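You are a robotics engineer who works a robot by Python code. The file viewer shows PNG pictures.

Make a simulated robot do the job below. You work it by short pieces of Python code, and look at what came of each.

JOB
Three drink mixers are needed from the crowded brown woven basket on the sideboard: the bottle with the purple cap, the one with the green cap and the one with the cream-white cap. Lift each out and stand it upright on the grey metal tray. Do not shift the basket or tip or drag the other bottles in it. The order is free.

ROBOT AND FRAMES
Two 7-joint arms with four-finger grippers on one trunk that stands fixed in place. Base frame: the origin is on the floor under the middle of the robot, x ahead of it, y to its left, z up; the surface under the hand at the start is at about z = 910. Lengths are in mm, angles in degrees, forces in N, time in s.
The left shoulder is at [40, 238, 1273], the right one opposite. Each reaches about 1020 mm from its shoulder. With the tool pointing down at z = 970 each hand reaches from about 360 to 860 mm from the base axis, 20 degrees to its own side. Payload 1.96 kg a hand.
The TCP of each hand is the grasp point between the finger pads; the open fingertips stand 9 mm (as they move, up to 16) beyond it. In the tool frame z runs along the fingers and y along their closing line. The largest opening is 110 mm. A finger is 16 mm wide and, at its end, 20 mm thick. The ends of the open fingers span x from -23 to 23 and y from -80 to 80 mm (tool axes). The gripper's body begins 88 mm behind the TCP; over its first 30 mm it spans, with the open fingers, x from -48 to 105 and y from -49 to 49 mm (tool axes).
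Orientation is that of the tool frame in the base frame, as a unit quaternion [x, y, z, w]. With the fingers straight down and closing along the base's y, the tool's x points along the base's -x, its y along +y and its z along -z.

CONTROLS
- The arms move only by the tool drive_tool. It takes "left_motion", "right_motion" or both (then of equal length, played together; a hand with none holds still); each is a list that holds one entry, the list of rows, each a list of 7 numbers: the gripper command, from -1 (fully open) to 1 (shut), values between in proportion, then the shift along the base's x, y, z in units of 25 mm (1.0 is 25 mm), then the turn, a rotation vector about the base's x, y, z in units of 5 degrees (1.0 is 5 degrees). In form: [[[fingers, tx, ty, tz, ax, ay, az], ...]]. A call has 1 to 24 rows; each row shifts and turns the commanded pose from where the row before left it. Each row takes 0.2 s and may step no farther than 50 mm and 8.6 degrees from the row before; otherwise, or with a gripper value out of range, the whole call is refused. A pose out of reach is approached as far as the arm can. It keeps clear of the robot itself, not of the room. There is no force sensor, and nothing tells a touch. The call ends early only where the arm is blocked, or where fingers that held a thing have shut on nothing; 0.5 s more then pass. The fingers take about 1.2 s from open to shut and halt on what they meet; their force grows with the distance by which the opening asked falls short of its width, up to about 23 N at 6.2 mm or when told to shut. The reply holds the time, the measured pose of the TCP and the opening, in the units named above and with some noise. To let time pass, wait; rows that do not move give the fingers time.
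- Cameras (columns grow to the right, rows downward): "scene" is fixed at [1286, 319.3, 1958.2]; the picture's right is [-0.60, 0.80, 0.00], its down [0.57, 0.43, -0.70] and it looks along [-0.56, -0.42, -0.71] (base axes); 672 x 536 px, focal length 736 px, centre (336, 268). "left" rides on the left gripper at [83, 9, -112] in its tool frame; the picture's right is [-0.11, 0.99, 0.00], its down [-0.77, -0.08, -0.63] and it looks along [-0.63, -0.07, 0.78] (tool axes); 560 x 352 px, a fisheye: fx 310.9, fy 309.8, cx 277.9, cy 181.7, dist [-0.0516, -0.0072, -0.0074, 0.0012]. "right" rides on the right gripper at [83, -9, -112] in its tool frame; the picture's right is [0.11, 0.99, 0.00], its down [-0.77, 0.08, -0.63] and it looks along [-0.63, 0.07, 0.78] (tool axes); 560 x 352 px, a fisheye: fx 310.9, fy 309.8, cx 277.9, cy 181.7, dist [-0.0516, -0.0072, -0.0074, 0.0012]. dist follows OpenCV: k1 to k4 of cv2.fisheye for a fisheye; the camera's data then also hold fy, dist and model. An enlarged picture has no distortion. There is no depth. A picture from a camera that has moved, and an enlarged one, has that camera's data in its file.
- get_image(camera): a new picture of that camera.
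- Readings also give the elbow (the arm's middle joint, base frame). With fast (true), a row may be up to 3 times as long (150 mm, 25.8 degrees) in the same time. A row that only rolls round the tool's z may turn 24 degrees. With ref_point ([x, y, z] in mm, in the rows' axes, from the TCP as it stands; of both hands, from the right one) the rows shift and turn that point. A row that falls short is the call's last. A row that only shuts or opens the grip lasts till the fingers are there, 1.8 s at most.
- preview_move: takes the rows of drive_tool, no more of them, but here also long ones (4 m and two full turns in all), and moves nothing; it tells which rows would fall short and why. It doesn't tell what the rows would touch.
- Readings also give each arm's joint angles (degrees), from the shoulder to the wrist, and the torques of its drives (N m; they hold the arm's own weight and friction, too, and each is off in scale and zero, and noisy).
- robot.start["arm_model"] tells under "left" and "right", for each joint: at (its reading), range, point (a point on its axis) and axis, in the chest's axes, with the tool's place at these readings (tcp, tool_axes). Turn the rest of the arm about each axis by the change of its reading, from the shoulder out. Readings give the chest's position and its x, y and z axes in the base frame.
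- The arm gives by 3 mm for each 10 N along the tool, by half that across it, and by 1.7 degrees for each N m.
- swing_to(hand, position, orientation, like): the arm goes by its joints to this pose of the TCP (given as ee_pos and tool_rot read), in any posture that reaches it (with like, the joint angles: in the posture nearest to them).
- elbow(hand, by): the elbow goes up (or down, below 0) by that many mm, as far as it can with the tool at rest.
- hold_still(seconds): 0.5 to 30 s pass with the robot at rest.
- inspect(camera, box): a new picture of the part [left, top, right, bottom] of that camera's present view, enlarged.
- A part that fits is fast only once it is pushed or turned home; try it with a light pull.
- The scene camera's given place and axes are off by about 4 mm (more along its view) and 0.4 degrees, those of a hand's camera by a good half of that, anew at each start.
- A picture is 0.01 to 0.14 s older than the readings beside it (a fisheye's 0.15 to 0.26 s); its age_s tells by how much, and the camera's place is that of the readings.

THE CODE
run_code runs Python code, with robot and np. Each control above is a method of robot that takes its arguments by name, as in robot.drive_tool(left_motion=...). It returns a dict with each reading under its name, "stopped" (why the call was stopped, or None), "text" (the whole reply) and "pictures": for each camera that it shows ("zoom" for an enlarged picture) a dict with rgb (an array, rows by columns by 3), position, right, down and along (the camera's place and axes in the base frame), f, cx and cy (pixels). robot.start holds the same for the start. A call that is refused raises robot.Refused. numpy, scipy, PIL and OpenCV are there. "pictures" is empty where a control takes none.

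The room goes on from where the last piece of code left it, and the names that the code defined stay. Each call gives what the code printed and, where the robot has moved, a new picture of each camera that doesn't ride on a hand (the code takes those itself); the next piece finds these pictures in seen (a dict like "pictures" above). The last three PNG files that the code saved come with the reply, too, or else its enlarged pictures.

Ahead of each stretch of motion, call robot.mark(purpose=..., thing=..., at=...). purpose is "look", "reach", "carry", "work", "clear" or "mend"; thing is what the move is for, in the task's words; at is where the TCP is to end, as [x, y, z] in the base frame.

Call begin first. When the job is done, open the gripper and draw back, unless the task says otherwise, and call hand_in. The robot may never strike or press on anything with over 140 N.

Request:
begin()

```text
The code runs in /workdir/runs/start0.
time: 0.0
left_ee_pos: [445.2, 19.9, 1218.8]
left_tool_rot: [0.201, 0.98, -0.001, 0.0]
left_opening: 109.9
left_joint angles: [114.6, 20.8, -91.8, 113.6, -99.5, 105.6, -144.8]
left_joint torques: [28.09, -0.3, 10.74, -4.75, 0.08, -0.05, -0.06]
left_elbow: [425.7, 365.3, 1449.5]
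right_ee_pos: [494.1, -560.5, 1221.4]
right_tool_rot: [0.203, 0.979, -0.001, 0.0]
right_opening: 110.1
right_joint angles: [96.6, -4.3, 71.0, 95.1, 27.9, 139.4, 56.6]
right_joint torques: [27.03, -2.54, -10.71, -4.31, -0.38, 0.13, 0.4]
right_elbow: [479.4, -237.5, 1334.7]
chest position: [-0.5, 0.4, 1273.4]
chest axes: [[1.0, 0.0, 0.0], [0.0, 1.0, 0.0], [0.0, 0.0, 1.0]]
at 0 s; pictures: scene
```

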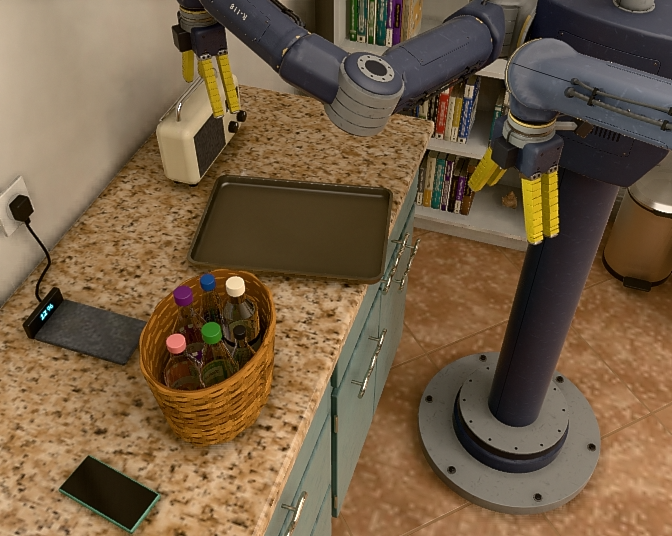

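```python
from PIL import Image
import cv2
print(robot.start.keys())
print(robot.start['arm_model'])
def save(p,name,scale=1):
    im=Image.fromarray(p['rgb'].astype(np.uint8))
    if scale!=1: im=im.resize((int(im.width*scale),int(im.height*scale)),Image.LANCZOS)
    im.save(name)
def meta(p): return {k:v for k,v in p.items() if k!='rgb'}
s0=robot.start['pictures']['scene']; print(meta(s0))
z1=robot.inspect(camera='scene',box=[125,255,290,455])['pictures']['zoom']; print(meta(z1),z1['rgb'].shape); save(z1,'z1.png')
l0=robot.get_image(camera='left')['pictures']['left']; print(meta(l0)); save(l0,'l0.png',2)
r0=robot.get_image(camera='right')['pictures']['right']; print(meta(r0)); save(r0,'r0.png',2)
```

```text
dict_keys(['stopped', 'text', 'time', 'left_ee_pos', 'left_tool_rot', 'left_opening', 'left_joint angles', 'left_joint torques', 'left_elbow', 'right_ee_pos', 'right_tool_rot', 'right_opening', 'right_joint angles', 'right_joint torques', 'right_elbow', 'chest position', 'chest axes', 'pictures', 'arm_model'])
{'left': {'at': [114.59, 20.83, -91.84, 113.62, -99.52, 105.61, -144.78], 'range': [[-66.0, 170.0], [-23.0, 147.0], [-147.0, 147.0], [2.0, 144.0], [-164.0, 164.0], [-164.0, 164.0], [-172.0, 172.0]], 'point': [[40.0, 161.1, 0.0], [40.0, 238.3, 0.0], [152.8, 285.5, 51.6], [427.2, 364.8, 176.1], [453.9, 253.5, 184.2], [446.4, 20.3, 173.3], [446.4, 20.2, 118.3]], 'axis': [[0.0, -1.0, 0.0], [-0.4162, 0.0, 0.9093], [-0.8498, -0.3556, -0.389], [0.4056, 0.0301, -0.9136], [0.0321, 0.9984, 0.0471], [0.7381, 0.4537, 0.4993], [0.0004, 0.0013, 1.0]], 'slides': [False, False, False, False, False, False, False], 'tcp': [446.3, 20.0, -54.6], 'tool_axes': [[-0.9189, 0.3945, -0.0002], [0.3945, 0.9189, -0.0013], [-0.0004, -0.0013, -1.0]]}, 'right': {'at': [96.61, -4.3, 70.98,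 95.05, 27.86, 139.37, 56.62], 'range': [[-66.0, 170.0], [-23.0, 147.0], [-147.0, 147.0], [2.0, 144.0], [-164.0, 164.0], [-164.0, 164.0], [-172.0, 172.0]], 'point': [[40.0, -161.1, 0.0], [40.0, -238.3, 0.0], [171.5, -228.4, 15.2], [479.4, -236.3, 61.8], [506.2, -340.5, 101.7], [493.5, -561.4, 176.6], [493.5, -561.5, 121.6]], 'axis': [[0.0, -1.0, 0.0], [0.1151, 0.0, -0.9934], [0.9906, 0.075, 0.1148], [0.1331, -0.325, -0.9363], [-0.0544, -0.9457, 0.3205], [0.4751, -0.7251, -0.4985], [0.001, -0.0017, -1.0]], 'slides': [False, False, False, False, False, False, False], 'tcp': [493.7, -561.8, -51.3], 'tool_axes': [[-0.9179, 0.3969, -0.0016], [0.3969, 0.9179, -0.0012], [0.001, -0.0017, -1.0]]}}
{'position': array([1286. ,  319.3, 1958.2]), 'right': array([-0.5986,  0.801 ,  0.    ]), 'down': array([ 0.5708,  0.4266, -0.7016]), 'along': array([-0.562 , -0.42  , -0.7126]), 'f': 736.3, 'cx': 336.0, 'cy': 268.0, 'age_s': 0.036}
{'position': array([1286. ,  319.3, 1958.2]), 'right': array([-0.5986,  0.801 ,  0.    ]), 'down': array([ 0.5708,  0.4266, -0.7016]), 'along': array([-0.562 , -0.42  , -0.7126]), 'f': 1973.3, 'cx': 680.4, 'cy': 34.8, 'age_s': 0.036} (536, 672, 3)
{'position': array([ 374. ,   61.1, 1330.4]), 'right': array([ 4.906e-01,  8.714e-01, -6.000e-04]), 'down': array([ 0.6765, -0.3804,  0.6306]), 'along': array([ 0.5493, -0.3098, -0.7761]), 'f': 310.9, 'cx': 277.9, 'cy': 181.7, 'fy': 309.8, 'dist': array([-0.0516, -0.0072, -0.0074,  0.0012]), 'model': 'fisheye', 'age_s': 0.18}
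{'position': array([ 413.2, -538.8, 1333.9]), 'right': array([2.971e-01, 9.548e-01, 7.000e-04]), 'down': array([ 0.7404, -0.2309,  0.6313]), 'along': array([ 0.603 , -0.1871, -0.7755]), 'f': 310.9, 'cx': 277.9, 'cy': 181.7, 'fy': 309.8, 'dist': array([-0.0516, -0.0072, -0.0074,  0.0012]), 'model': 'fisheye', 'age_s': 0.155}
at 0 s; pictures: z1.png, l0.png, r0.png
```

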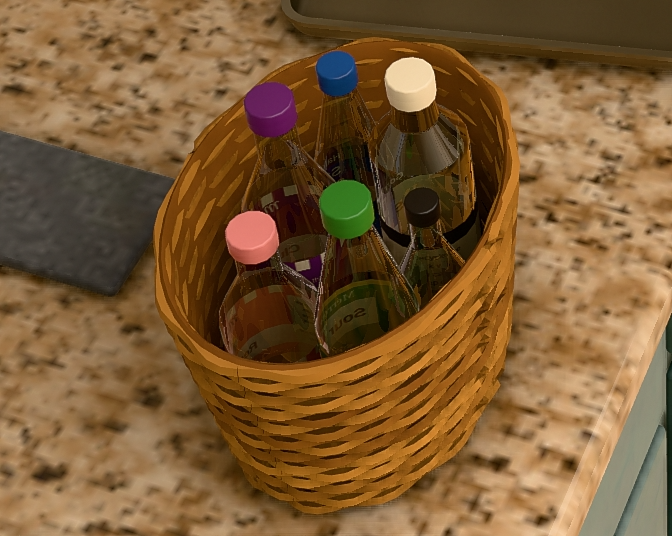

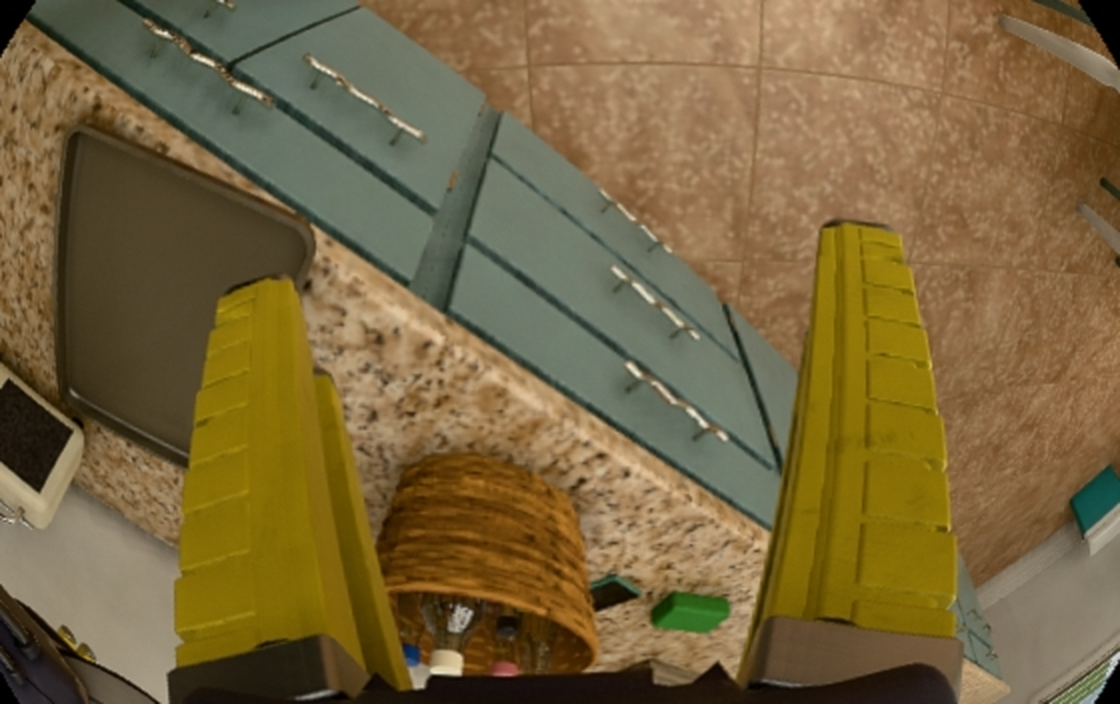

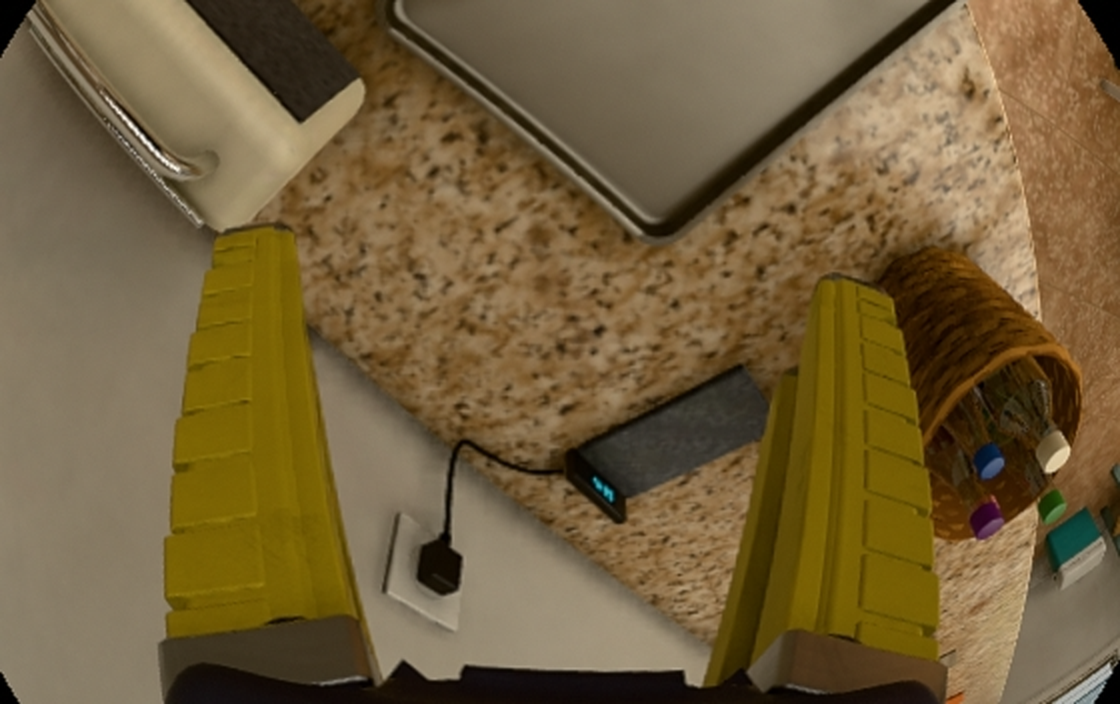

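```python
zr=robot.inspect(camera='right',box=[455,190,555,290])['pictures']['zoom']; print(meta(zr),zr['rgb'].shape); save(zr,'zr.png',2)
zl=robot.inspect(camera='left',box=[180,270,310,350])['pictures']['zoom']; print(meta(zl),zl['rgb'].shape); save(zl,'zl.png',2)
z2=robot.inspect(camera='scene',box=[150,265,270,361])['pictures']['zoom']; print(meta(z2),z2['rgb'].shape); save(z2,'z2.png',2)
```

```text
{'position': array([ 413.2, -538.8, 1333.9]), 'right': array([2.971e-01, 9.548e-01, 7.000e-04]), 'down': array([ 0.7404, -0.2309,  0.6313]), 'along': array([ 0.603 , -0.1871, -0.7755]), 'f': 627.3, 'cx': -411.6, 'cy': 79.7, 'age_s': 0.155} (560, 560, 3)
{'position': array([ 374. ,   61.1, 1330.4]), 'right': array([ 4.906e-01,  8.714e-01, -6.000e-04]), 'down': array([ 0.6765, -0.3804,  0.6306]), 'along': array([ 0.5493, -0.3098, -0.7761]), 'f': 1135.3, 'cx': 425.9, 'cy': -255.9, 'age_s': 0.18} (560, 560, 3)
{'position': array([1286. ,  319.3, 1958.2]), 'right': array([-0.5986,  0.801 ,  0.    ]), 'down': array([ 0.5708,  0.4266, -0.7016]), 'along': array([-0.562 , -0.42  , -0.7126]), 'f': 4111.1, 'cx': 1039.5, 'cy': 16.8, 'age_s': 0.036} (536, 672, 3)
at 0 s; pictures: zr.png, zl.png, z2.png
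```

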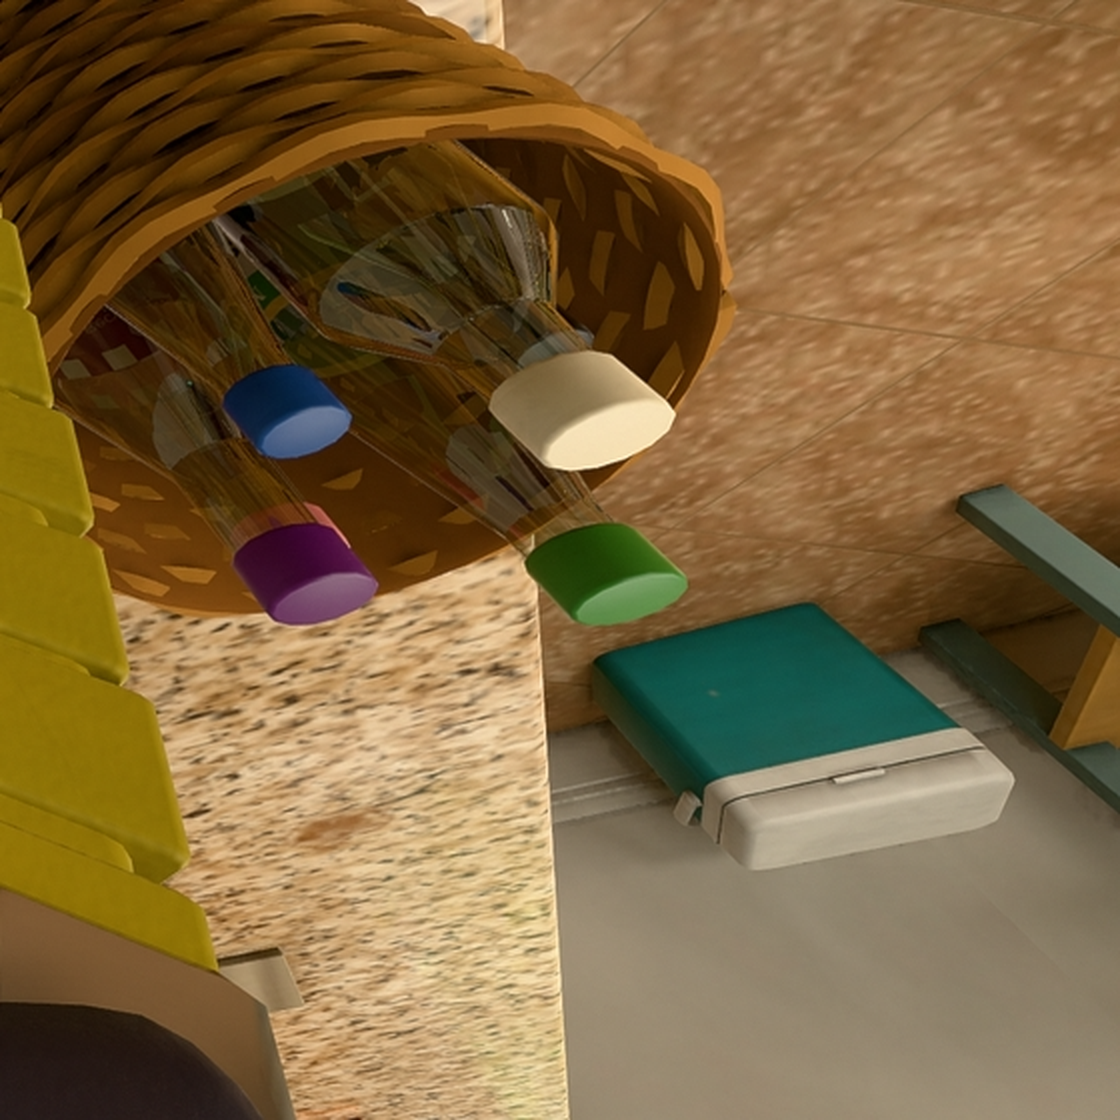

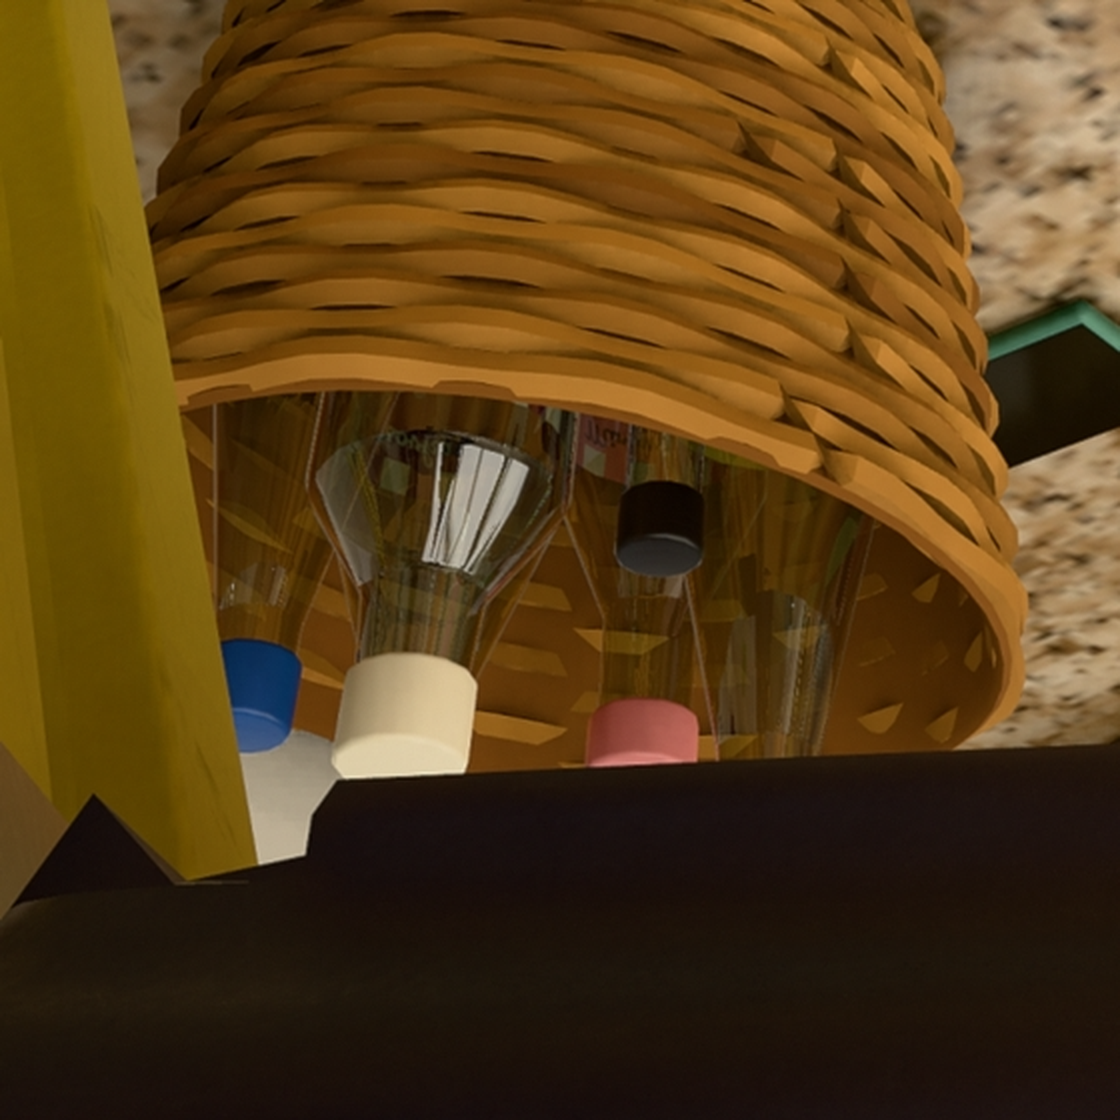

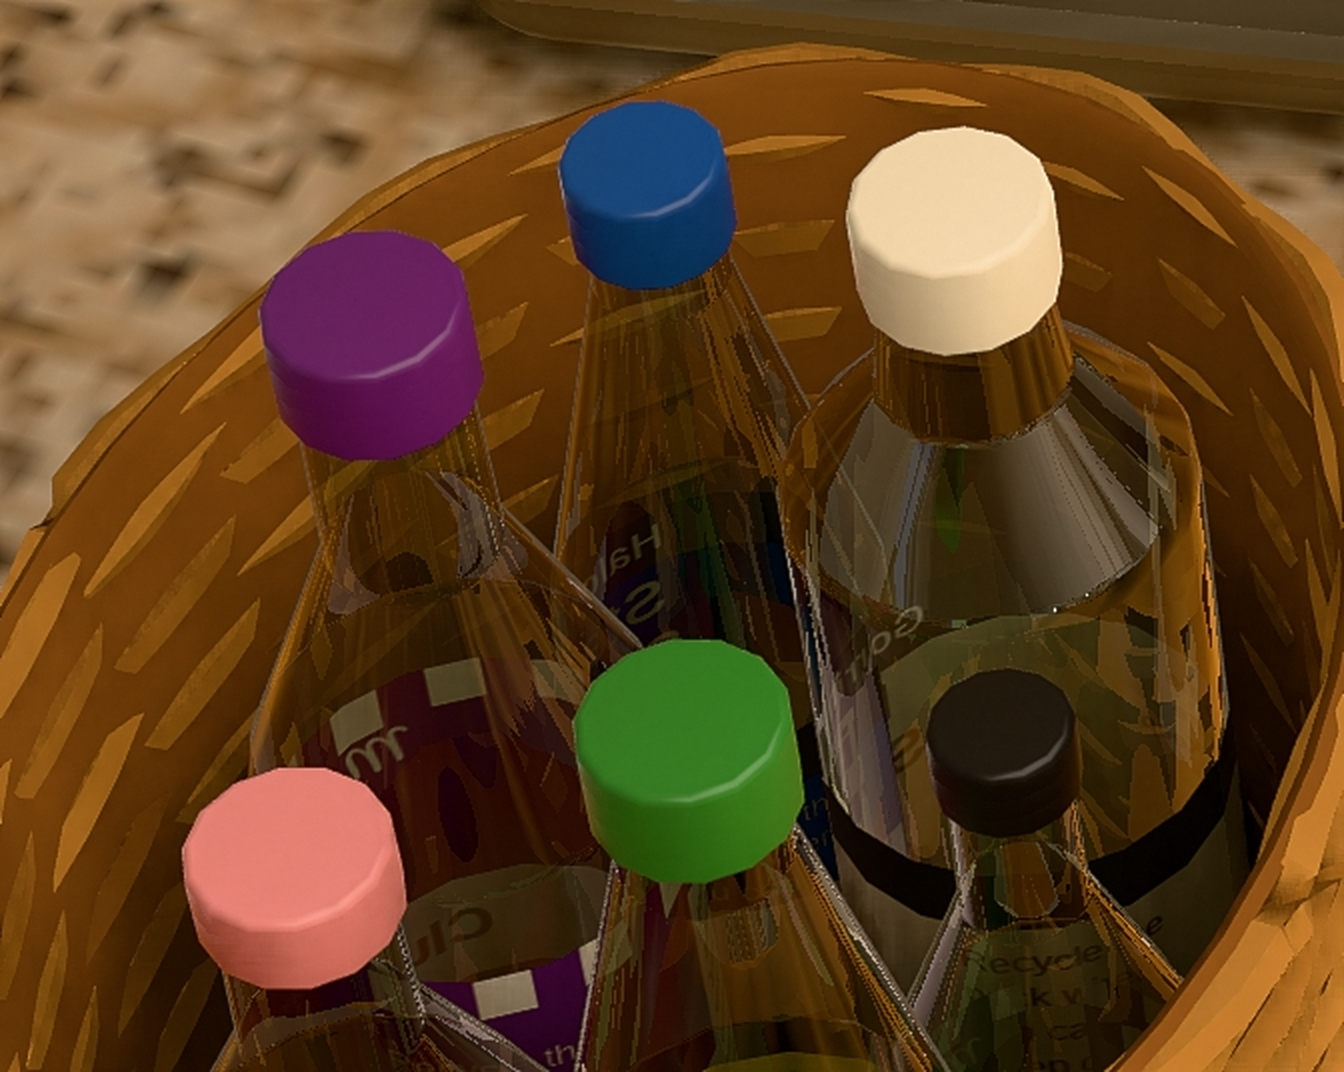

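```python
def ray(p,u,v):
    if p.get('model')=='fisheye':
        K=np.array([[p['f'],0,p['cx']],[0,p['fy'],p['cy']],[0,0,1]])
        x,y=cv2.fisheye.undistortPoints(np.array([[[u,v]]],float),K,np.array(p['dist'],float)).ravel()
    else:
        x=(u-p['cx'])/p['f']; y=(v-p['cy'])/p['f']
    d=np.array(p['along'])+x*np.array(p['right'])+y*np.array(p['down'])
    return np.array(p['position'],float), d/np.linalg.norm(d)
def tri(rs):
    A=np.zeros((3,3));b=np.zeros(3)
    for o,d in rs:
        M=np.eye(3)-np.outer(d,d);A+=M;b+=M@o
    X=np.linalg.solve(A,b)
    return X,[round(float(np.linalg.norm(np.cross(X-o,d))),1) for o,d in rs]
def onz(p,u,v,z):
    o,d=ray(p,u,v); return o+d*(z-o[2])/d[2]
def proj(p,X):
    X=np.atleast_2d(np.array(X,float))-p['position']
    c=np.stack([X@p['right'],X@p['down'],X@p['along']],1)
    if p.get('model')=='fisheye':
        r=np.hypot(c[:,0],c[:,1]); th=np.arctan2(r,c[:,2]); k=p['dist']
        td=th*(1+k[0]*th**2+k[1]*th**4+k[2]*th**6+k[3]*th**8)
        return np.stack([p['cx']+p['f']*td*c[:,0]/r,p['cy']+p['fy']*td*c[:,1]/r],1)
    return np.stack([p['cx']+p['f']*c[:,0]/c[:,2],p['cy']+p['f']*c[:,1]/c[:,2]],1)
np.set_printoptions(precision=1,suppress=True)
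obs={'purple':[(z2,364,307),(zr,323,597)],
'green':[(z2,683,722),(zr,631,598)],
'cream':[(z2,950,201),(zr,611,434),(zl,400,759)],
'blue':[(z2,642,159),(zr,303,431),(zl,255,730)],
'black':[(z2,1001,725),(zl,659,555)],
'pink':[(z2,289,846),(zl,642,775)]}
caps={}
for k,o in obs.items():
    X,e=tri([ray(p,u/2-.25,v/2-.25) for p,u,v in o]); caps[k]=X; print(k,X,e)
w={'purple':207,'green':215,'cream':205,'blue':165,'black':147,'pink':210}
for k in w: print(k,'dia',w[k]/2/z2['f']*((caps[k]-z2['position'])@z2['along']))
for uv in [(220,175),(394,189),(383,283),(187,265)]: print(onz(s0,*uv,925))
print(tri([ray(s0,189,263),ray(r0,655/2,238/2)]))
print(tri([ray(s0,380,281),ray(l0,311/2,232/2)]))
print(tri([ray(s0,391,190),ray(l0,72/2,128/2)]))
print(tri([ray(s0,221,177),ray(l0,60/2,402/2),ray(r0,385/2,20/2)]))
zt=robot.inspect(camera='scene',box=[175,150,405,300])['pictures']['zoom']; save(zt,'zt.png',2)
```

```text
purple [ 818.4 -322.  1135.1] [0.4, 0.4]
green [ 845.9 -237.  1134.7] [0.8, 0.8]
cream [ 760.2 -268.  1134.4] [4.4, 2.4, 4.5]
blue [ 769.4 -321.1 1114.7] [6.2, 3.6, 6.5]
black [ 795.8 -229.5 1086.7] [3.3, 3.3]
pink [ 874.5 -284.5 1096.3] [4.2, 4.2]
purple dia 28.164310740939598
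green dia 27.922602890362555
cream dia 28.15425439960731
blue dia 23.2859061054025
black dia 20.14874747311011
pink dia 28.070348536703484
[ 392.2 -674.3  925. ]
[ 199.2 -333.5  925. ]
[ 449.4 -192.7  925. ]
[ 640.8 -530.6  925. ]
(array([ 636.1, -530.5,  927.1]), [0.8, 0.8])
(array([ 453.6, -196.9,  931.2]), [0.2, 0.2])
(array([ 235. , -317.5,  948.5]), [4.1, 4.1])
(array([ 413.8, -651.6,  939.4]), [4.0, 4.5, 6.2])
at 0 s; pictures: zt.png
```

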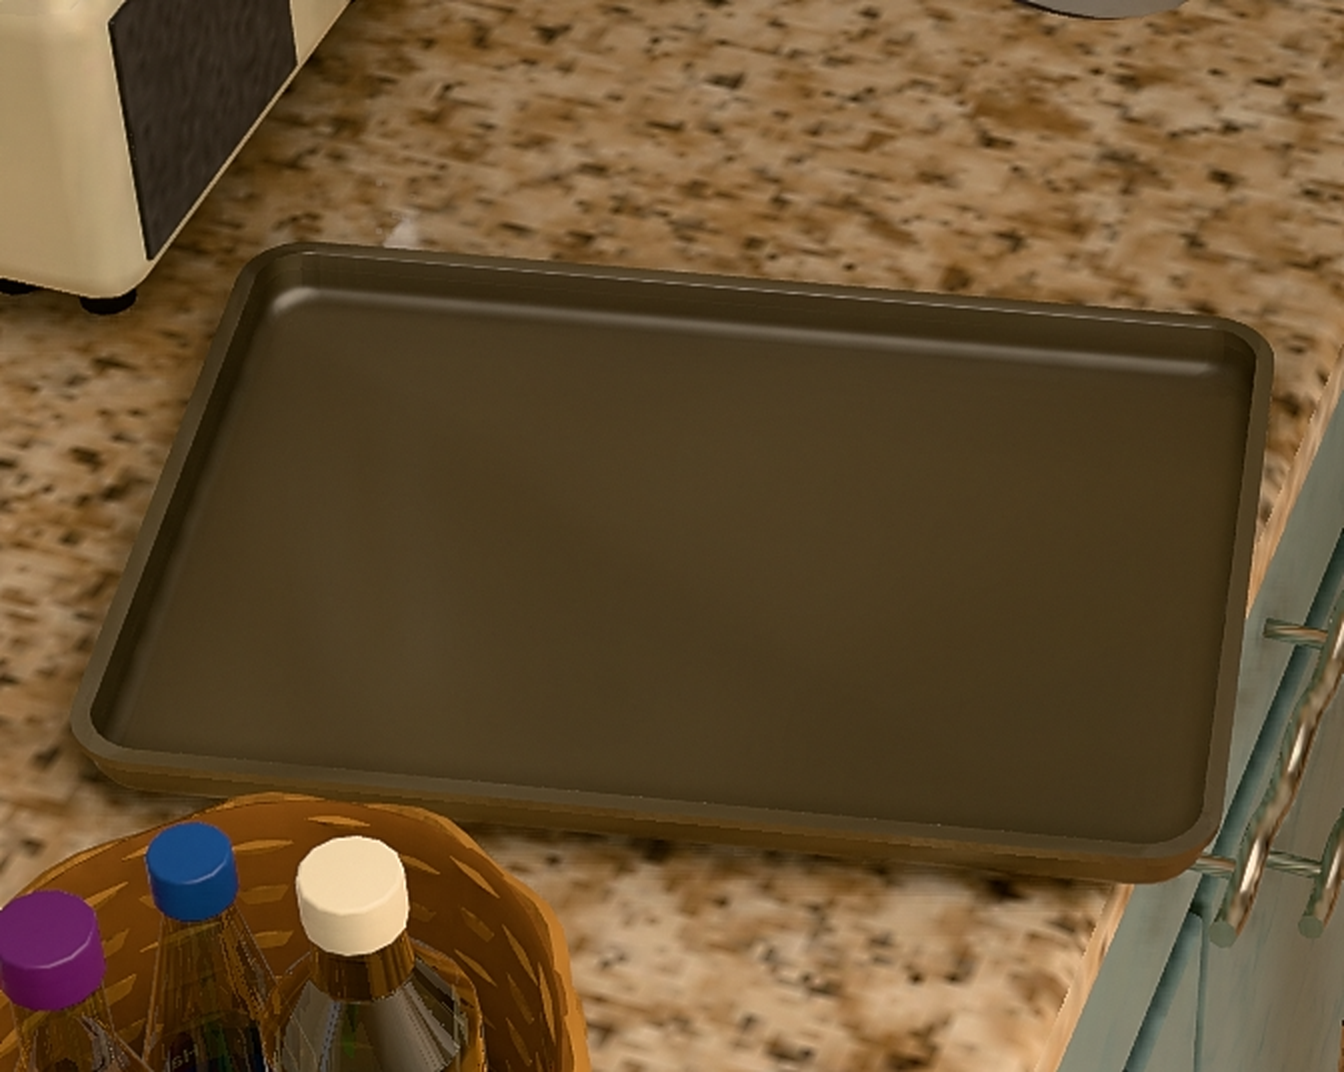

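```python
g1=robot.inspect(camera='scene',box=[450,100,610,255])['pictures']['zoom']; save(g1,'g1.png',2)
g2=robot.inspect(camera='scene',box=[145,0,285,130])['pictures']['zoom']; save(g2,'g2.png',2)
save(z1,'z1.png',2)
```

```text
at 0 s; pictures: g1.png, g2.png, z1.png
```

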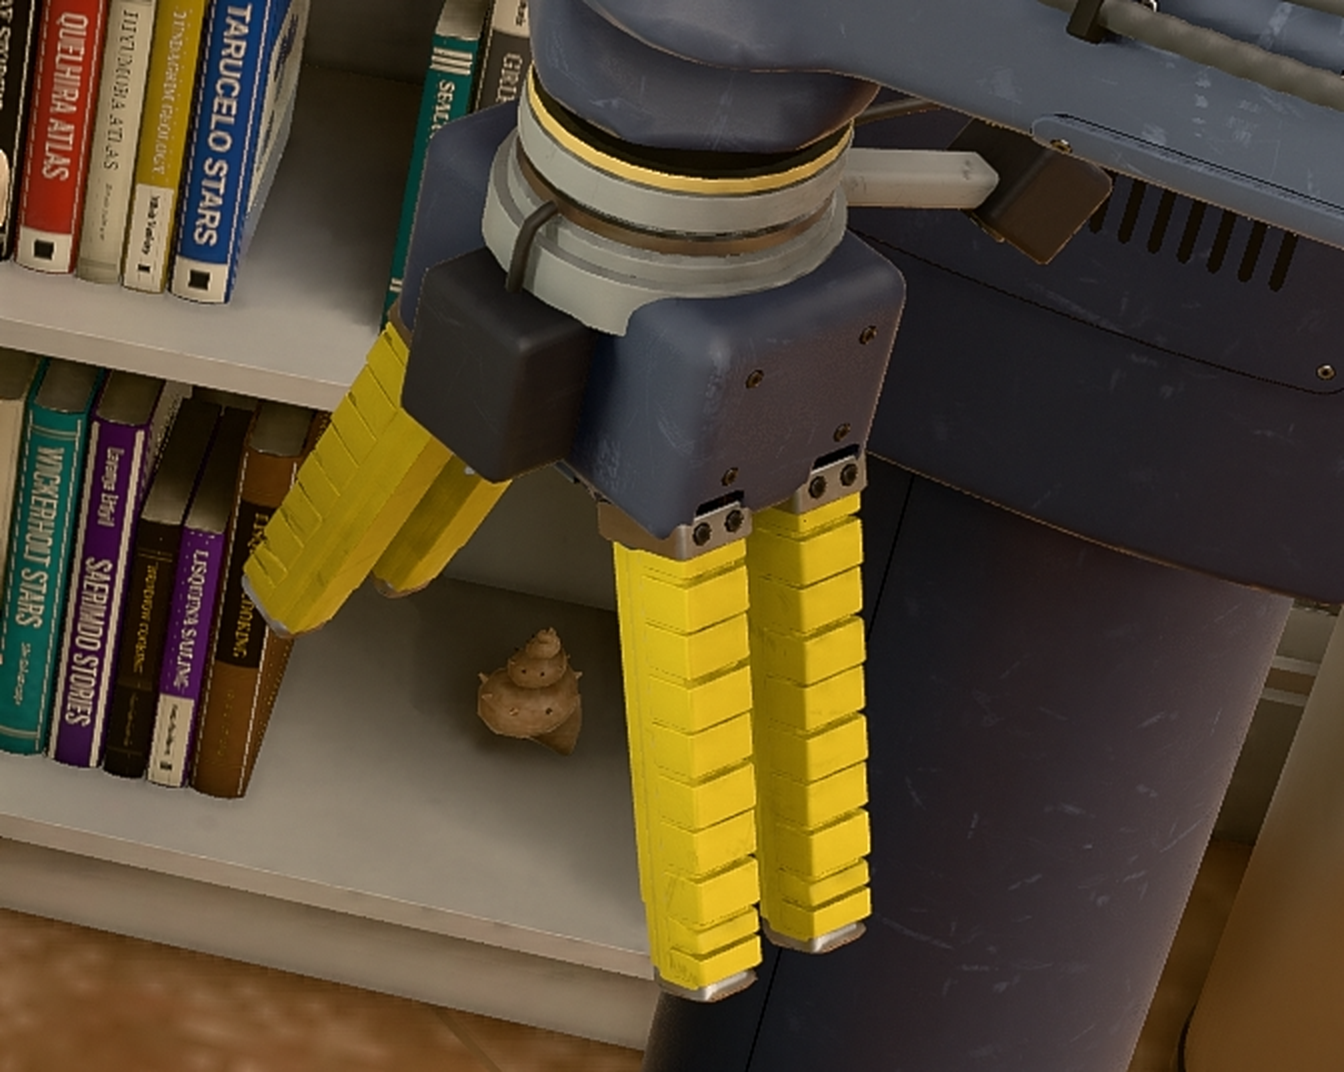

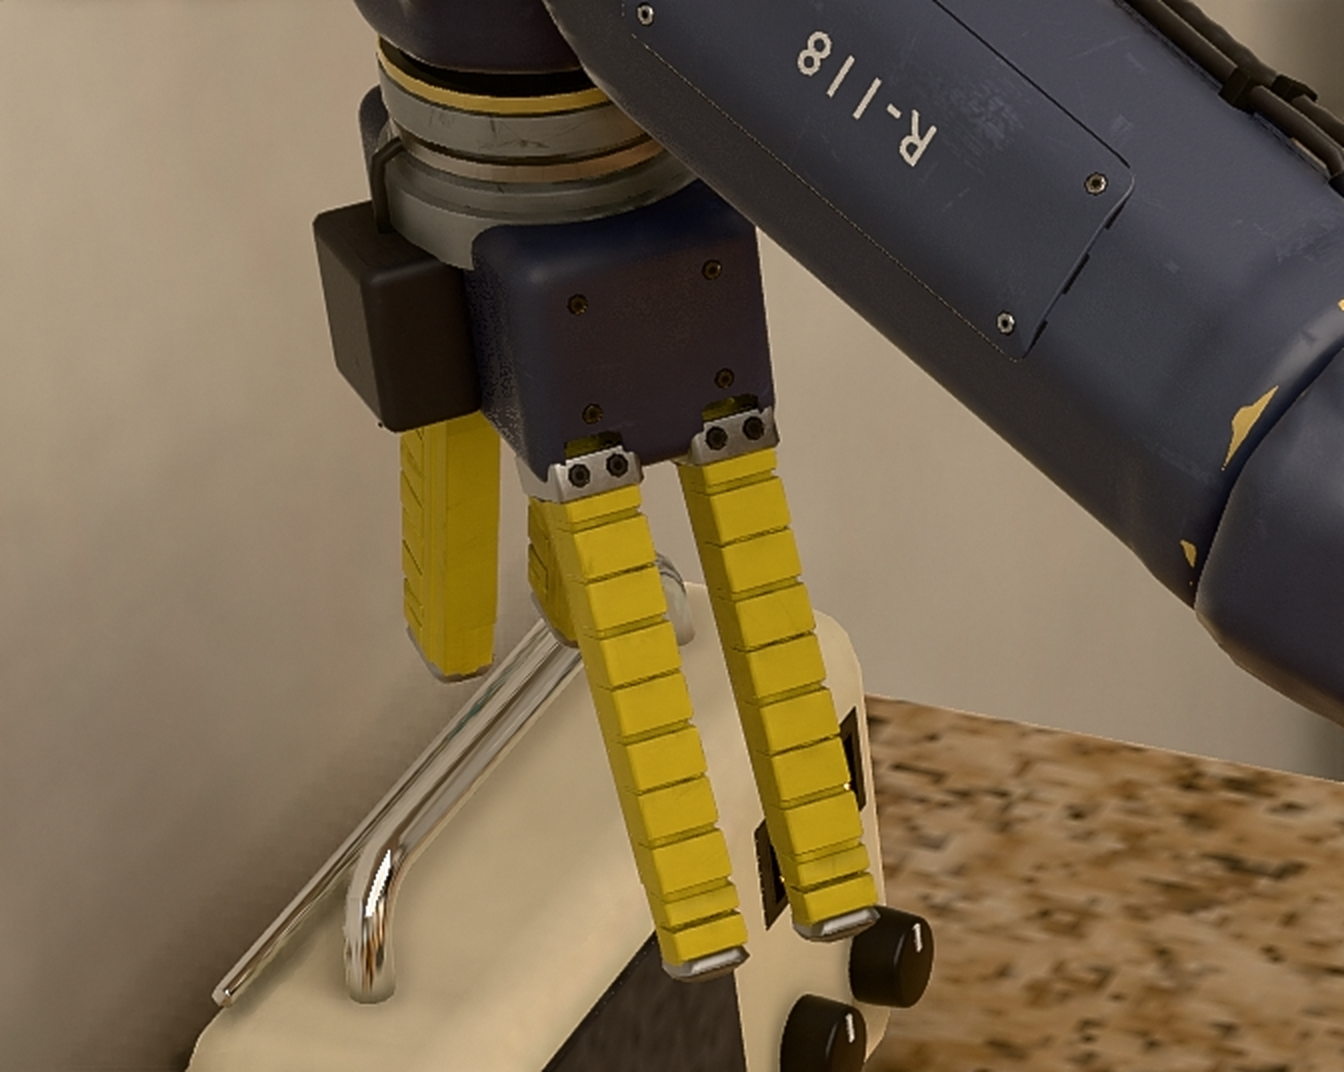

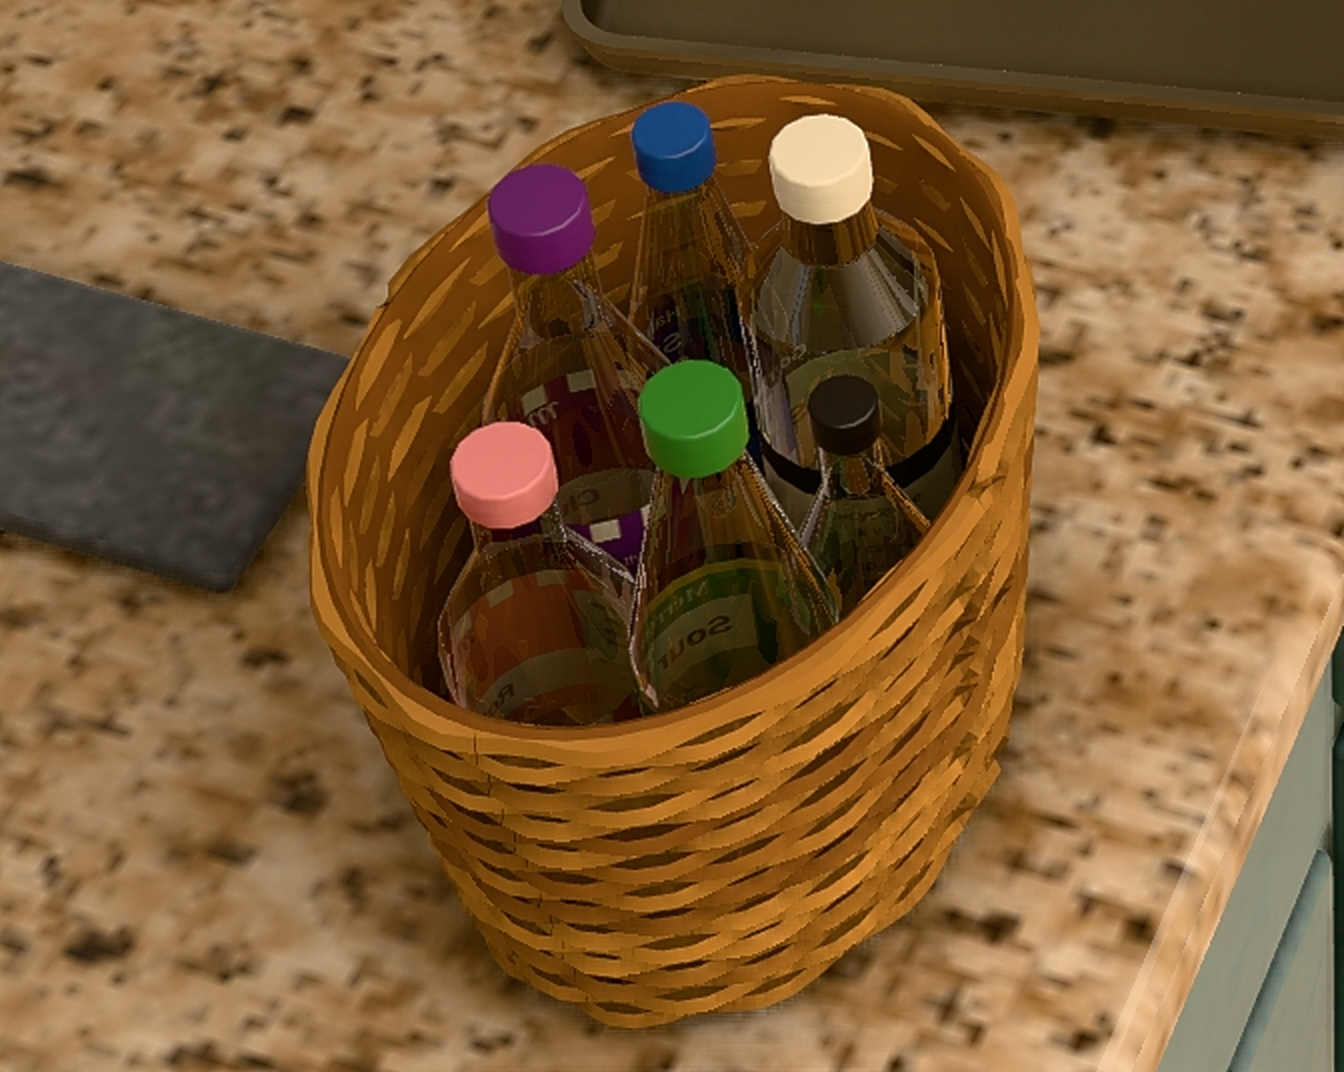

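```python
from scipy.spatial.transform import Rotation as Rot
from scipy.optimize import least_squares
# rim: inner top edge points in several views, find the height at which they agree
rim_s=[(760,82),(880,98),(975,175),(1020,280),(1015,400),(965,515),(880,610),(760,690),(620,738),(480,735),(380,680),(325,570),(320,450),(385,310),(480,200),(600,125)]
rim_r=[(60,335),(150,250),(270,175),(400,130),(520,122),(630,140),(705,200),(727,290),(690,390),(400,595),(200,610)]
rim_l=[(200,390),(400,378),(600,398),(780,435),(900,510),(1000,620),(1005,700)]
def ell_res(q,P):
    c=q[:2];a,b,t=q[2:5];D=P[:,:2]-c
    u=D@[np.cos(t),np.sin(t)];v=D@[-np.sin(t),np.cos(t)]
    return (np.sqrt((u/a)**2+(v/b)**2)-1)*100
def f(q):
    P=np.array([onz(p,u/2,v/2,q[5]) for p,L in((z1,rim_s),(zr,rim_r),(zl,rim_l)) for u,v in L]); return ell_res(q,P)
s=least_squares(f,[810,-280,120,90,0,1075]); print(s.x,np.degrees(s.x[4]),np.std(s.fun)); rim=s.x
AM=robot.start['arm_model']['right']; CH=np.array([0,0,1273.])
def fk(q,am=AM):
    R=np.eye(3);t=np.zeros(3);pts=[]
    for i in range(7):
        a=np.array(am['axis'][i]);a/=np.linalg.norm(a);p=np.array(am['point'][i])
        pts.append(R@p+t+CH)
        Ri=Rot.from_rotvec(a*np.radians(q[i]-am['at'][i])).as_matrix()
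        t=R@(p-Ri@p)+t;R=R@Ri
    return R@np.array(am['tcp'])+t+CH, R@np.array(am['tool_axes']).T, np.array(pts)
def toolR(head,tilt):
    R0=np.array([[-1,0,0],[0,1,0],[0,0,-1.]])
    return (Rot.from_euler('z',head,degrees=True)*Rot.from_euler('y',-tilt,degrees=True)).as_matrix()@R0
print(np.round(toolR(-23,40),2).tolist())
p0=np.array(robot.start['right_ee_pos']);R0=Rot.from_quat(robot.start['right_tool_rot'])
def row(g,pa,Ra,pb,Rb): return [g,*((np.array(pb)-pa)/25),*((Rb*Ra.inv()).as_rotvec(degrees=True)/5)]
R1=Rot.from_matrix(toolR(-20,40))
r=robot.preview_move(right_motion=[[[float(x) for x in row(0,p0,R0,[740,-262,1190],R1)]]]); print(r)
```

```text
[ 817.4 -278.3  125.6   96.6    0.4 1078.8] 20.691011581216067 2.867614946346481
[[-0.71, 0.39, 0.59], [0.3, 0.92, -0.25], [-0.64, 0.0, -0.77]]
{'stopped': None, 'text': 'every row is in reach', 'every row is in reach': '', 'pictures': {}}
at 0 s; pictures: scene
```

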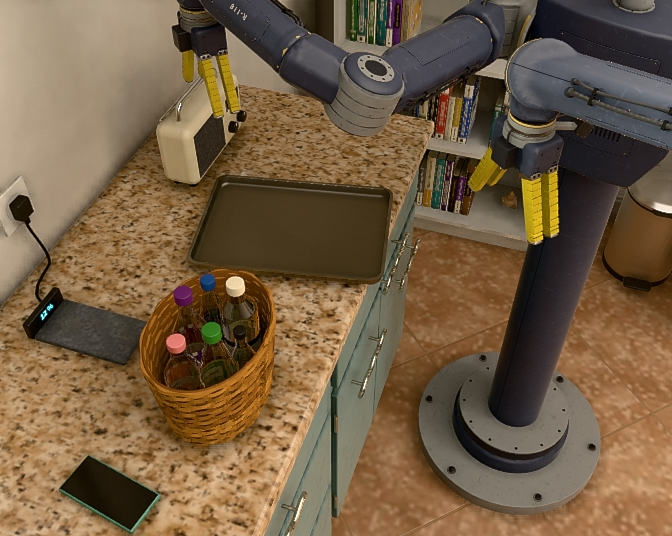

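```python
LO=np.array(AM['range'])[:,0];HI=np.array(AM['range'])[:,1]
SH=np.array([40,-238.3,1273.])
def ik(p,R,q0,j3=None,w=0.002,bounds=True):
    def f(q):
        P,Rm,_=fk(q)
        r=[*(P-p),*(Rot.from_matrix(Rm@R.T).as_rotvec(degrees=True)*3),*((q-q0)*w)]
        if j3 is not None: r.append((q[2]-j3)*1.0)
        return r
    s=least_squares(f,np.clip(q0,LO+.1,HI-.1),bounds=(LO,HI)); return s.x,np.linalg.norm(s.fun[:6])
q0=np.array(robot.start['right_joint angles'])
def family(p,R):
    for j3 in (100,70,40,0,-40,-70,-90,-110,-130):
        out=[]
        for j5 in (-100,0,100):
            for j6 in (100,-100):
                q,e=ik(np.array(p,float),R,np.array([70,20,j3,90,j5,j6,0.]),j3)
                if e<1 and abs(q[2]-j3)<2 and not any(np.abs(q-o).max()<3 for o in out): out.append(q)
        for q in out: print('  ',q,'elbow',fk(q)[2][3])
for name,p,h,t in [('cream',[760,-268,1126],-20,40),('green up',[846,-237,1320],-20,40),('tray',[500,-480,1126],-20,40)]:
    print(name);family(p,toolR(h,t))
```

```text
cream
   [  52.3   -2.6    0.    95.2   37.5 -139.6   64.6] elbow [ 409.9 -217.9 1028.7]
   [ 52.3  -2.6   0.   95.2 110.3 139.5 137.3] elbow [ 409.8 -217.9 1028.7]
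   [  62.9   26.4  -40.    95.2   74.7 -133.5  101.1] elbow [ 412.9 -415.8 1110.7]
   [  79.9   36.6  -70.    95.2   81.4 -113.1  107.5] elbow [ 410.  -477.1 1218.5]
   [  92.7   38.4  -90.    95.2 -157.4   99.5 -131.7] elbow [ 406.9 -487.3 1290.2]
   [ 92.7  38.4 -90.   95.2  83.7 -99.5 109.5] elbow [ 406.9 -487.2 1290.3]
   [ 105.5   36.6 -110.    95.2 -144.    85.3 -118.5] elbow [ 403.1 -477.3 1362. ]
   [ 105.5   36.6 -110.    95.2   85.5  -85.3  110.9] elbow [ 403.2 -477.2 1362.1]
   [ 117.4   30.9 -130.    95.2 -131.    69.2 -106. ] elbow [ 398.5 -443.9 1434.4]
   [ 117.4   30.9 -130.    95.2   87.1  -69.2  112. ] elbow [ 398.6 -443.8 1434.5]
green up
   [  87.7  -22.9   40.    63.2  -18.9 -111.4   30.3] elbow [ 456.6  -85.8 1281.3]
   [ 87.7 -22.9  40.   63.2  88.6 111.4 137.8] elbow [ 456.6  -85.8 1281.3]
   [  80.9   -4.7    0.    63.2   33.2 -134.5   64.2] elbow [ 480.7 -202.  1235.8]
   [ 80.9  -4.7   0.   63.2 113.2 134.5 144.1] elbow [ 480.7 -201.9 1235.7]
   [  87.7   13.9  -40.    63.2   73.8 -130.8   87.8] elbow [ 475.2 -324.3 1280.5]
   [ 87.5  13.7 -39.3  63.1 157.8 131.2 172. ] elbow [ 475.6 -322.5 1279.2]
   [  99.6   21.9  -70.7   63.2 -164.   113.1 -163.2] elbow [ 454.6 -374.1 1354. ]
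   [  99.3   21.7  -70.    63.2   89.9 -113.6   91.1] elbow [ 455.2 -373.2 1352.1]
   [ 108.3   23.2  -90.    63.2 -143.6  100.5 -151.9] elbow [ 438.4 -382.4 1405. ]
   [ 108.3   23.2  -90.    63.2   98.4 -100.5   90.1] elbow [ 438.4 -382.3 1405. ]
   [ 117.4   21.7 -110.    63.2 -123.4   86.8 -143.3] elbow [ 420.3 -373.4 1457.4]
   [ 117.4   21.7 -110.    63.2  107.2  -86.8   87.4] elbow [ 420.3 -373.2 1457.5]
   [ 125.6   17.3 -130.    63.2 -102.5   72.6 -138.1] elbow [ 402.1 -345.6 1505.9]
   [ 125.6   17.3 -130.    63.2  117.9  -72.7   82.3] elbow [ 402.1 -345.5 1505.9]
tray
   [104.2 -21.8 100.  134.6 -26.1 -97.3 -69.2] elbow [ 451.4 -104.2 1371.2]
   [104.2 -21.8 100.  134.5  94.7  97.2  51.7] elbow [ 451.4 -104.1 1371.2]
   [  76.3  -19.5   70.   134.5    2.1 -136.4  -27.8] elbow [ 458.1 -120.  1183. ]
   [ 76.3 -19.5  70.  134.5  79.5 136.4  49.6] elbow [ 458.1 -119.9 1183. ]
   [  26.4   58.3   -0.   134.5  103.1 -141.9  105.6] elbow [ 172.9 -614.6 1079.1]
   [  49.4   80.9  -40.   134.5 -158.1  105.1 -144.6] elbow [ 125.7 -671.8 1232.8]
   [  49.4   80.8  -40.   134.5   88.2 -105.1  101.7] elbow [ 125.8 -671.8 1232.7]
   [  76.3   83.5  -70.   134.5 -154.7   99.  -138.7] elbow [ 121.4 -674.4 1264.7]
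   [ 76.3  83.5 -70.  134.5  86.  -99.  102. ] elbow [ 121.6 -674.4 1264.7]
   [  94.9   83.8  -90.   134.5 -153.4   96.1 -136. ] elbow [ 120.  -674.7 1279.7]
   [ 94.9  83.8 -90.  134.5  84.9 -96.2 102.2] elbow [ 120.1 -674.7 1279.8]
   [ 113.4   83.5 -110.   134.5 -152.1   93.4 -133.4] elbow [ 118.9 -674.4 1294.8]
   [ 113.5   83.5 -110.   134.5   83.9  -93.4  102.5] elbow [ 119.  -674.4 1294.8]
   [ 131.6   82.2 -130.   134.5 -150.6   89.9 -130.1] elbow [ 118.  -673.2 1313.8]
   [ 131.6   82.1 -130.   134.5   82.5  -89.9  103. ] elbow [ 118.1 -673.2 1313.9]
at 0 s; pictures: none, as the robot has not moved
```

```python
def sim(way,q,show=True):
    for a,b in zip(way[:-1],way[1:]):
        a=np.array(a,float);b=np.array(b,float);mz=1e9;me=0
        for s in np.linspace(0,1,13)[1:]:
            c=a+(b-a)*s
            q,e=ik(c[:3],toolR(c[3],c[4]),q,w=0.02); mz=min(mz,fk(q)[2][3][2]);me=max(me,e)
        if show: print(b,'q',q,'elb',fk(q)[2][3],'minz %.0f err %.1f'%(mz,me))
    return q
T=40
way=[[494,-560,1221,-23.4,0],[738,-315,1187,65,T],[760,-268,1126,65,T],[760,-268,1325,65,T],[450,-360,1325,50,T],[450,-360,1126,50,T],[430,-390,1200,50,T],
[770,-345,1190,25,T],[818,-322,1126,25,T],[818,-322,1350,25,T],[440,-540,1350,40,T],[440,-540,1126,40,T],[410,-560,1200,40,T],
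[810,-275,1190,45,T],[846,-237,1126,45,T],[846,-237,1350,45,T],[530,-470,1350,45,T],[530,-470,1126,45,T]]
sim(way,q0)
```

```text
[ 738. -315. 1187.   65.   40.] q [102.4 -12.9  98.1  72.5  56.5 141.5   7.1] elb [ 469.5 -171.4 1362.4] minz 1327 err 0.0
[ 760. -268. 1126.   65.   40.] q [ 94.6 -17.   94.1  71.7  69.  137.1  14. ] elb [ 471.6 -140.5 1305.3] minz 1305 err 0.0
[ 760. -268. 1325.   65.   40.] q [111.1 -12.9  94.8  60.3  51.9 147.7  18.7] elb [ 450.1 -171.5 1428.8] minz 1317 err 0.0
[ 450. -360. 1325.   50.   40.] q [136.7 -17.3 102.5 120.9  24.7 131.9 -10.7] elb [ 341.6 -137.6 1582.5] minz 1445 err 0.0
[ 450. -360. 1126.   50.   40.] q [115.9 -12.2 111.3 131.4  47.  125.7 -27.9] elb [ 440.1 -174.9 1454.2] minz 1454 err 0.0
[ 430. -390. 1200.   50.   40.] q [125.2  -9.4 105.8 128.8  36.  125.  -24.5] elb [ 406.1 -197.5 1520.4] minz 1460 err 0.0
[ 770. -345. 1190.   25.   40.] q [ 89.7 -19.7  75.3  85.1  87.8 126.3  54.7] elb [ 467.3 -118.9 1279.4] minz 1279 err 0.0
[ 818. -322. 1126.   25.   40.] q [ 83.9 -19.   74.5  76.2 101.  113.7  67.3] elb [ 467.2 -124.3 1236.2] minz 1236 err 0.0
[ 818. -322. 1350.   25.   40.] q [101.8 -13.6  69.3  62.6  84.9 126.7  72.3] elb [ 465.7 -164.4 1373.9] minz 1247 err 0.0
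[ 440. -540. 1350.   40.   40.] q [140.1   3.6  99.1 102.2  25.4 125.3   0.6] elb [ 325.8 -299.1 1606.9] minz 1384 err 0.0
[ 440. -540. 1126.   40.   40.] q [120.2  10.9 109.6 114.1  48.2 114.5 -15.8] elb [ 416.1 -352.4 1479.1] minz 1479 err 0.0
[ 410. -560. 1200.   40.   40.] q [129.3  11.7 103.4 112.3  37.7 116.1 -13.3] elb [ 375.2 -359.8 1537.1] minz 1484 err 0.0
[ 810. -275. 1190.   45.   40.] q [101.3 -17.9  96.9  69.1  80.2 115.5  47.7] elb [ 463.6 -133.7 1353.9] minz 1354 err 0.0
[ 846. -237. 1126.   45.   40.] q [ 95.2 -18.3  96.5  61.8  90.  105.7  56.9] elb [ 468.9 -130.3 1308.2] minz 1308 err 0.0
[ 846. -237. 1350.   45.   40.] q [110.  -11.7  90.9  44.7  78.  117.8  68.6] elb [ 453.7 -181.2 1423.1] minz 1318 err 0.0
[ 530. -470. 1350.   45.   40.] q [137.2  -3.3 107.3  98.1  32.6 123.1   9.9] elb [ 348.8 -244.1 1591.6] minz 1432 err 0.0
[ 530. -470. 1126.   45.   40.] q [118.    0.5 115.3 109.8  54.4 112.9  -5.9] elb [ 437.1 -272.1 1468.1] minz 1468 err 0.0
at 0 s; pictures: none, as the robot has not moved
```

```python
def mkrows(pts,g,pa,Ra):
    rows=[]
    gs=g if hasattr(g,'__len__') else [g]*len(pts)
    for c,gg in zip(pts,gs):
        Rb=Rot.from_matrix(toolR(c[3],c[4])); rows.append([float(x) for x in row(gg,pa,Ra,c[:3],Rb)]); pa=np.array(c[:3]);Ra=Rb
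    return rows
def ease(n,k=3):
    v=np.minimum(1,np.minimum((np.arange(n)+.7)/k,(np.arange(n)[::-1]+.7)/k)); return np.cumsum(v)/v.sum()
def line(a,b,n,k=3):
    a=np.array(a,float);b=np.array(b,float); return [a+(b-a)*s for s in ease(n,k)]
cmd=np.array([494,-561,1221.5,-23.4,0]); last=robot.start
def status(r):
    Rm=Rot.from_quat(r['right_tool_rot'])
    print('t',r['time'],'stopped',r['stopped'],'pos',r['right_ee_pos'],'cmd',cmd,'roterr',(Rm*Rot.from_matrix(toolR(*cmd[3:])).inv()).as_rotvec(degrees=True),'open',r['right_opening'])
    print(' q',r['right_joint angles'],'tau',r['right_joint torques'],'elbow',r['right_elbow'])
def go(pts,g):
    global cmd,last
    rows=mkrows(pts,g,cmd[:3],Rot.from_matrix(toolR(*cmd[3:])))
    pv=robot.preview_move(right_motion=[rows])['text']
    if 'every row is in reach' not in pv: print('NOT MOVED',pv); return None
    last=robot.drive_tool(right_motion=[rows]); cmd=np.array(pts[-1],float); status(last); return last
def preview(pts,g=0.1):
    return robot.preview_move(right_motion=[mkrows(pts,g,cmd[:3],Rot.from_matrix(toolR(*cmd[3:])))])['text']
def back(c,d): 
    c=np.array(c,float); c[:3]-=toolR(c[3],c[4])[:,2]*d; return c
G=np.array([760,-268,1126,62,40.])
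pre=back(G,70); print(pre)
pv=preview([pre,G]+way[3:]); print(pv)
if 'every row' in pv:
    robot.mark(purpose='reach',thing='bottle with the cream-white cap',at=G[:3].tolist())
    go(line(cmd,pre,15),0.07)
    h1=robot.get_image(camera='right')['pictures']['right']; save(h1,'h1.png',2)
    hz1=robot.inspect(camera='right',box=[180,130,400,350])['pictures']['zoom']; save(hz1,'hz1.png',2)
    for k in caps: print(k,proj(hz1,caps[k])*2)
```

```text
[ 738.9 -307.7 1179.6   62.    40. ]
Traceback (most recent call last):
  File "code8", line 29, in <module>
    pv=preview([pre,G]+way[3:]); print(pv)
  File "code8", line 24, in preview
    return robot.preview_move(right_motion=[mkrows(pts,g,cmd[:3],Rot.from_matrix(toolR(*cmd[3:])))])['text']
           ~~~~~~~~~~~~~~~~~~^^^^^^^^^^^^^^^^^^^^^^^^^^^^^^^^^^^^^^^^^^^^^^^^^^^^^^^^^^^^^^^^^^^^^^^
Refused: row 17 goes too far
at 0 s; pictures: scene
```

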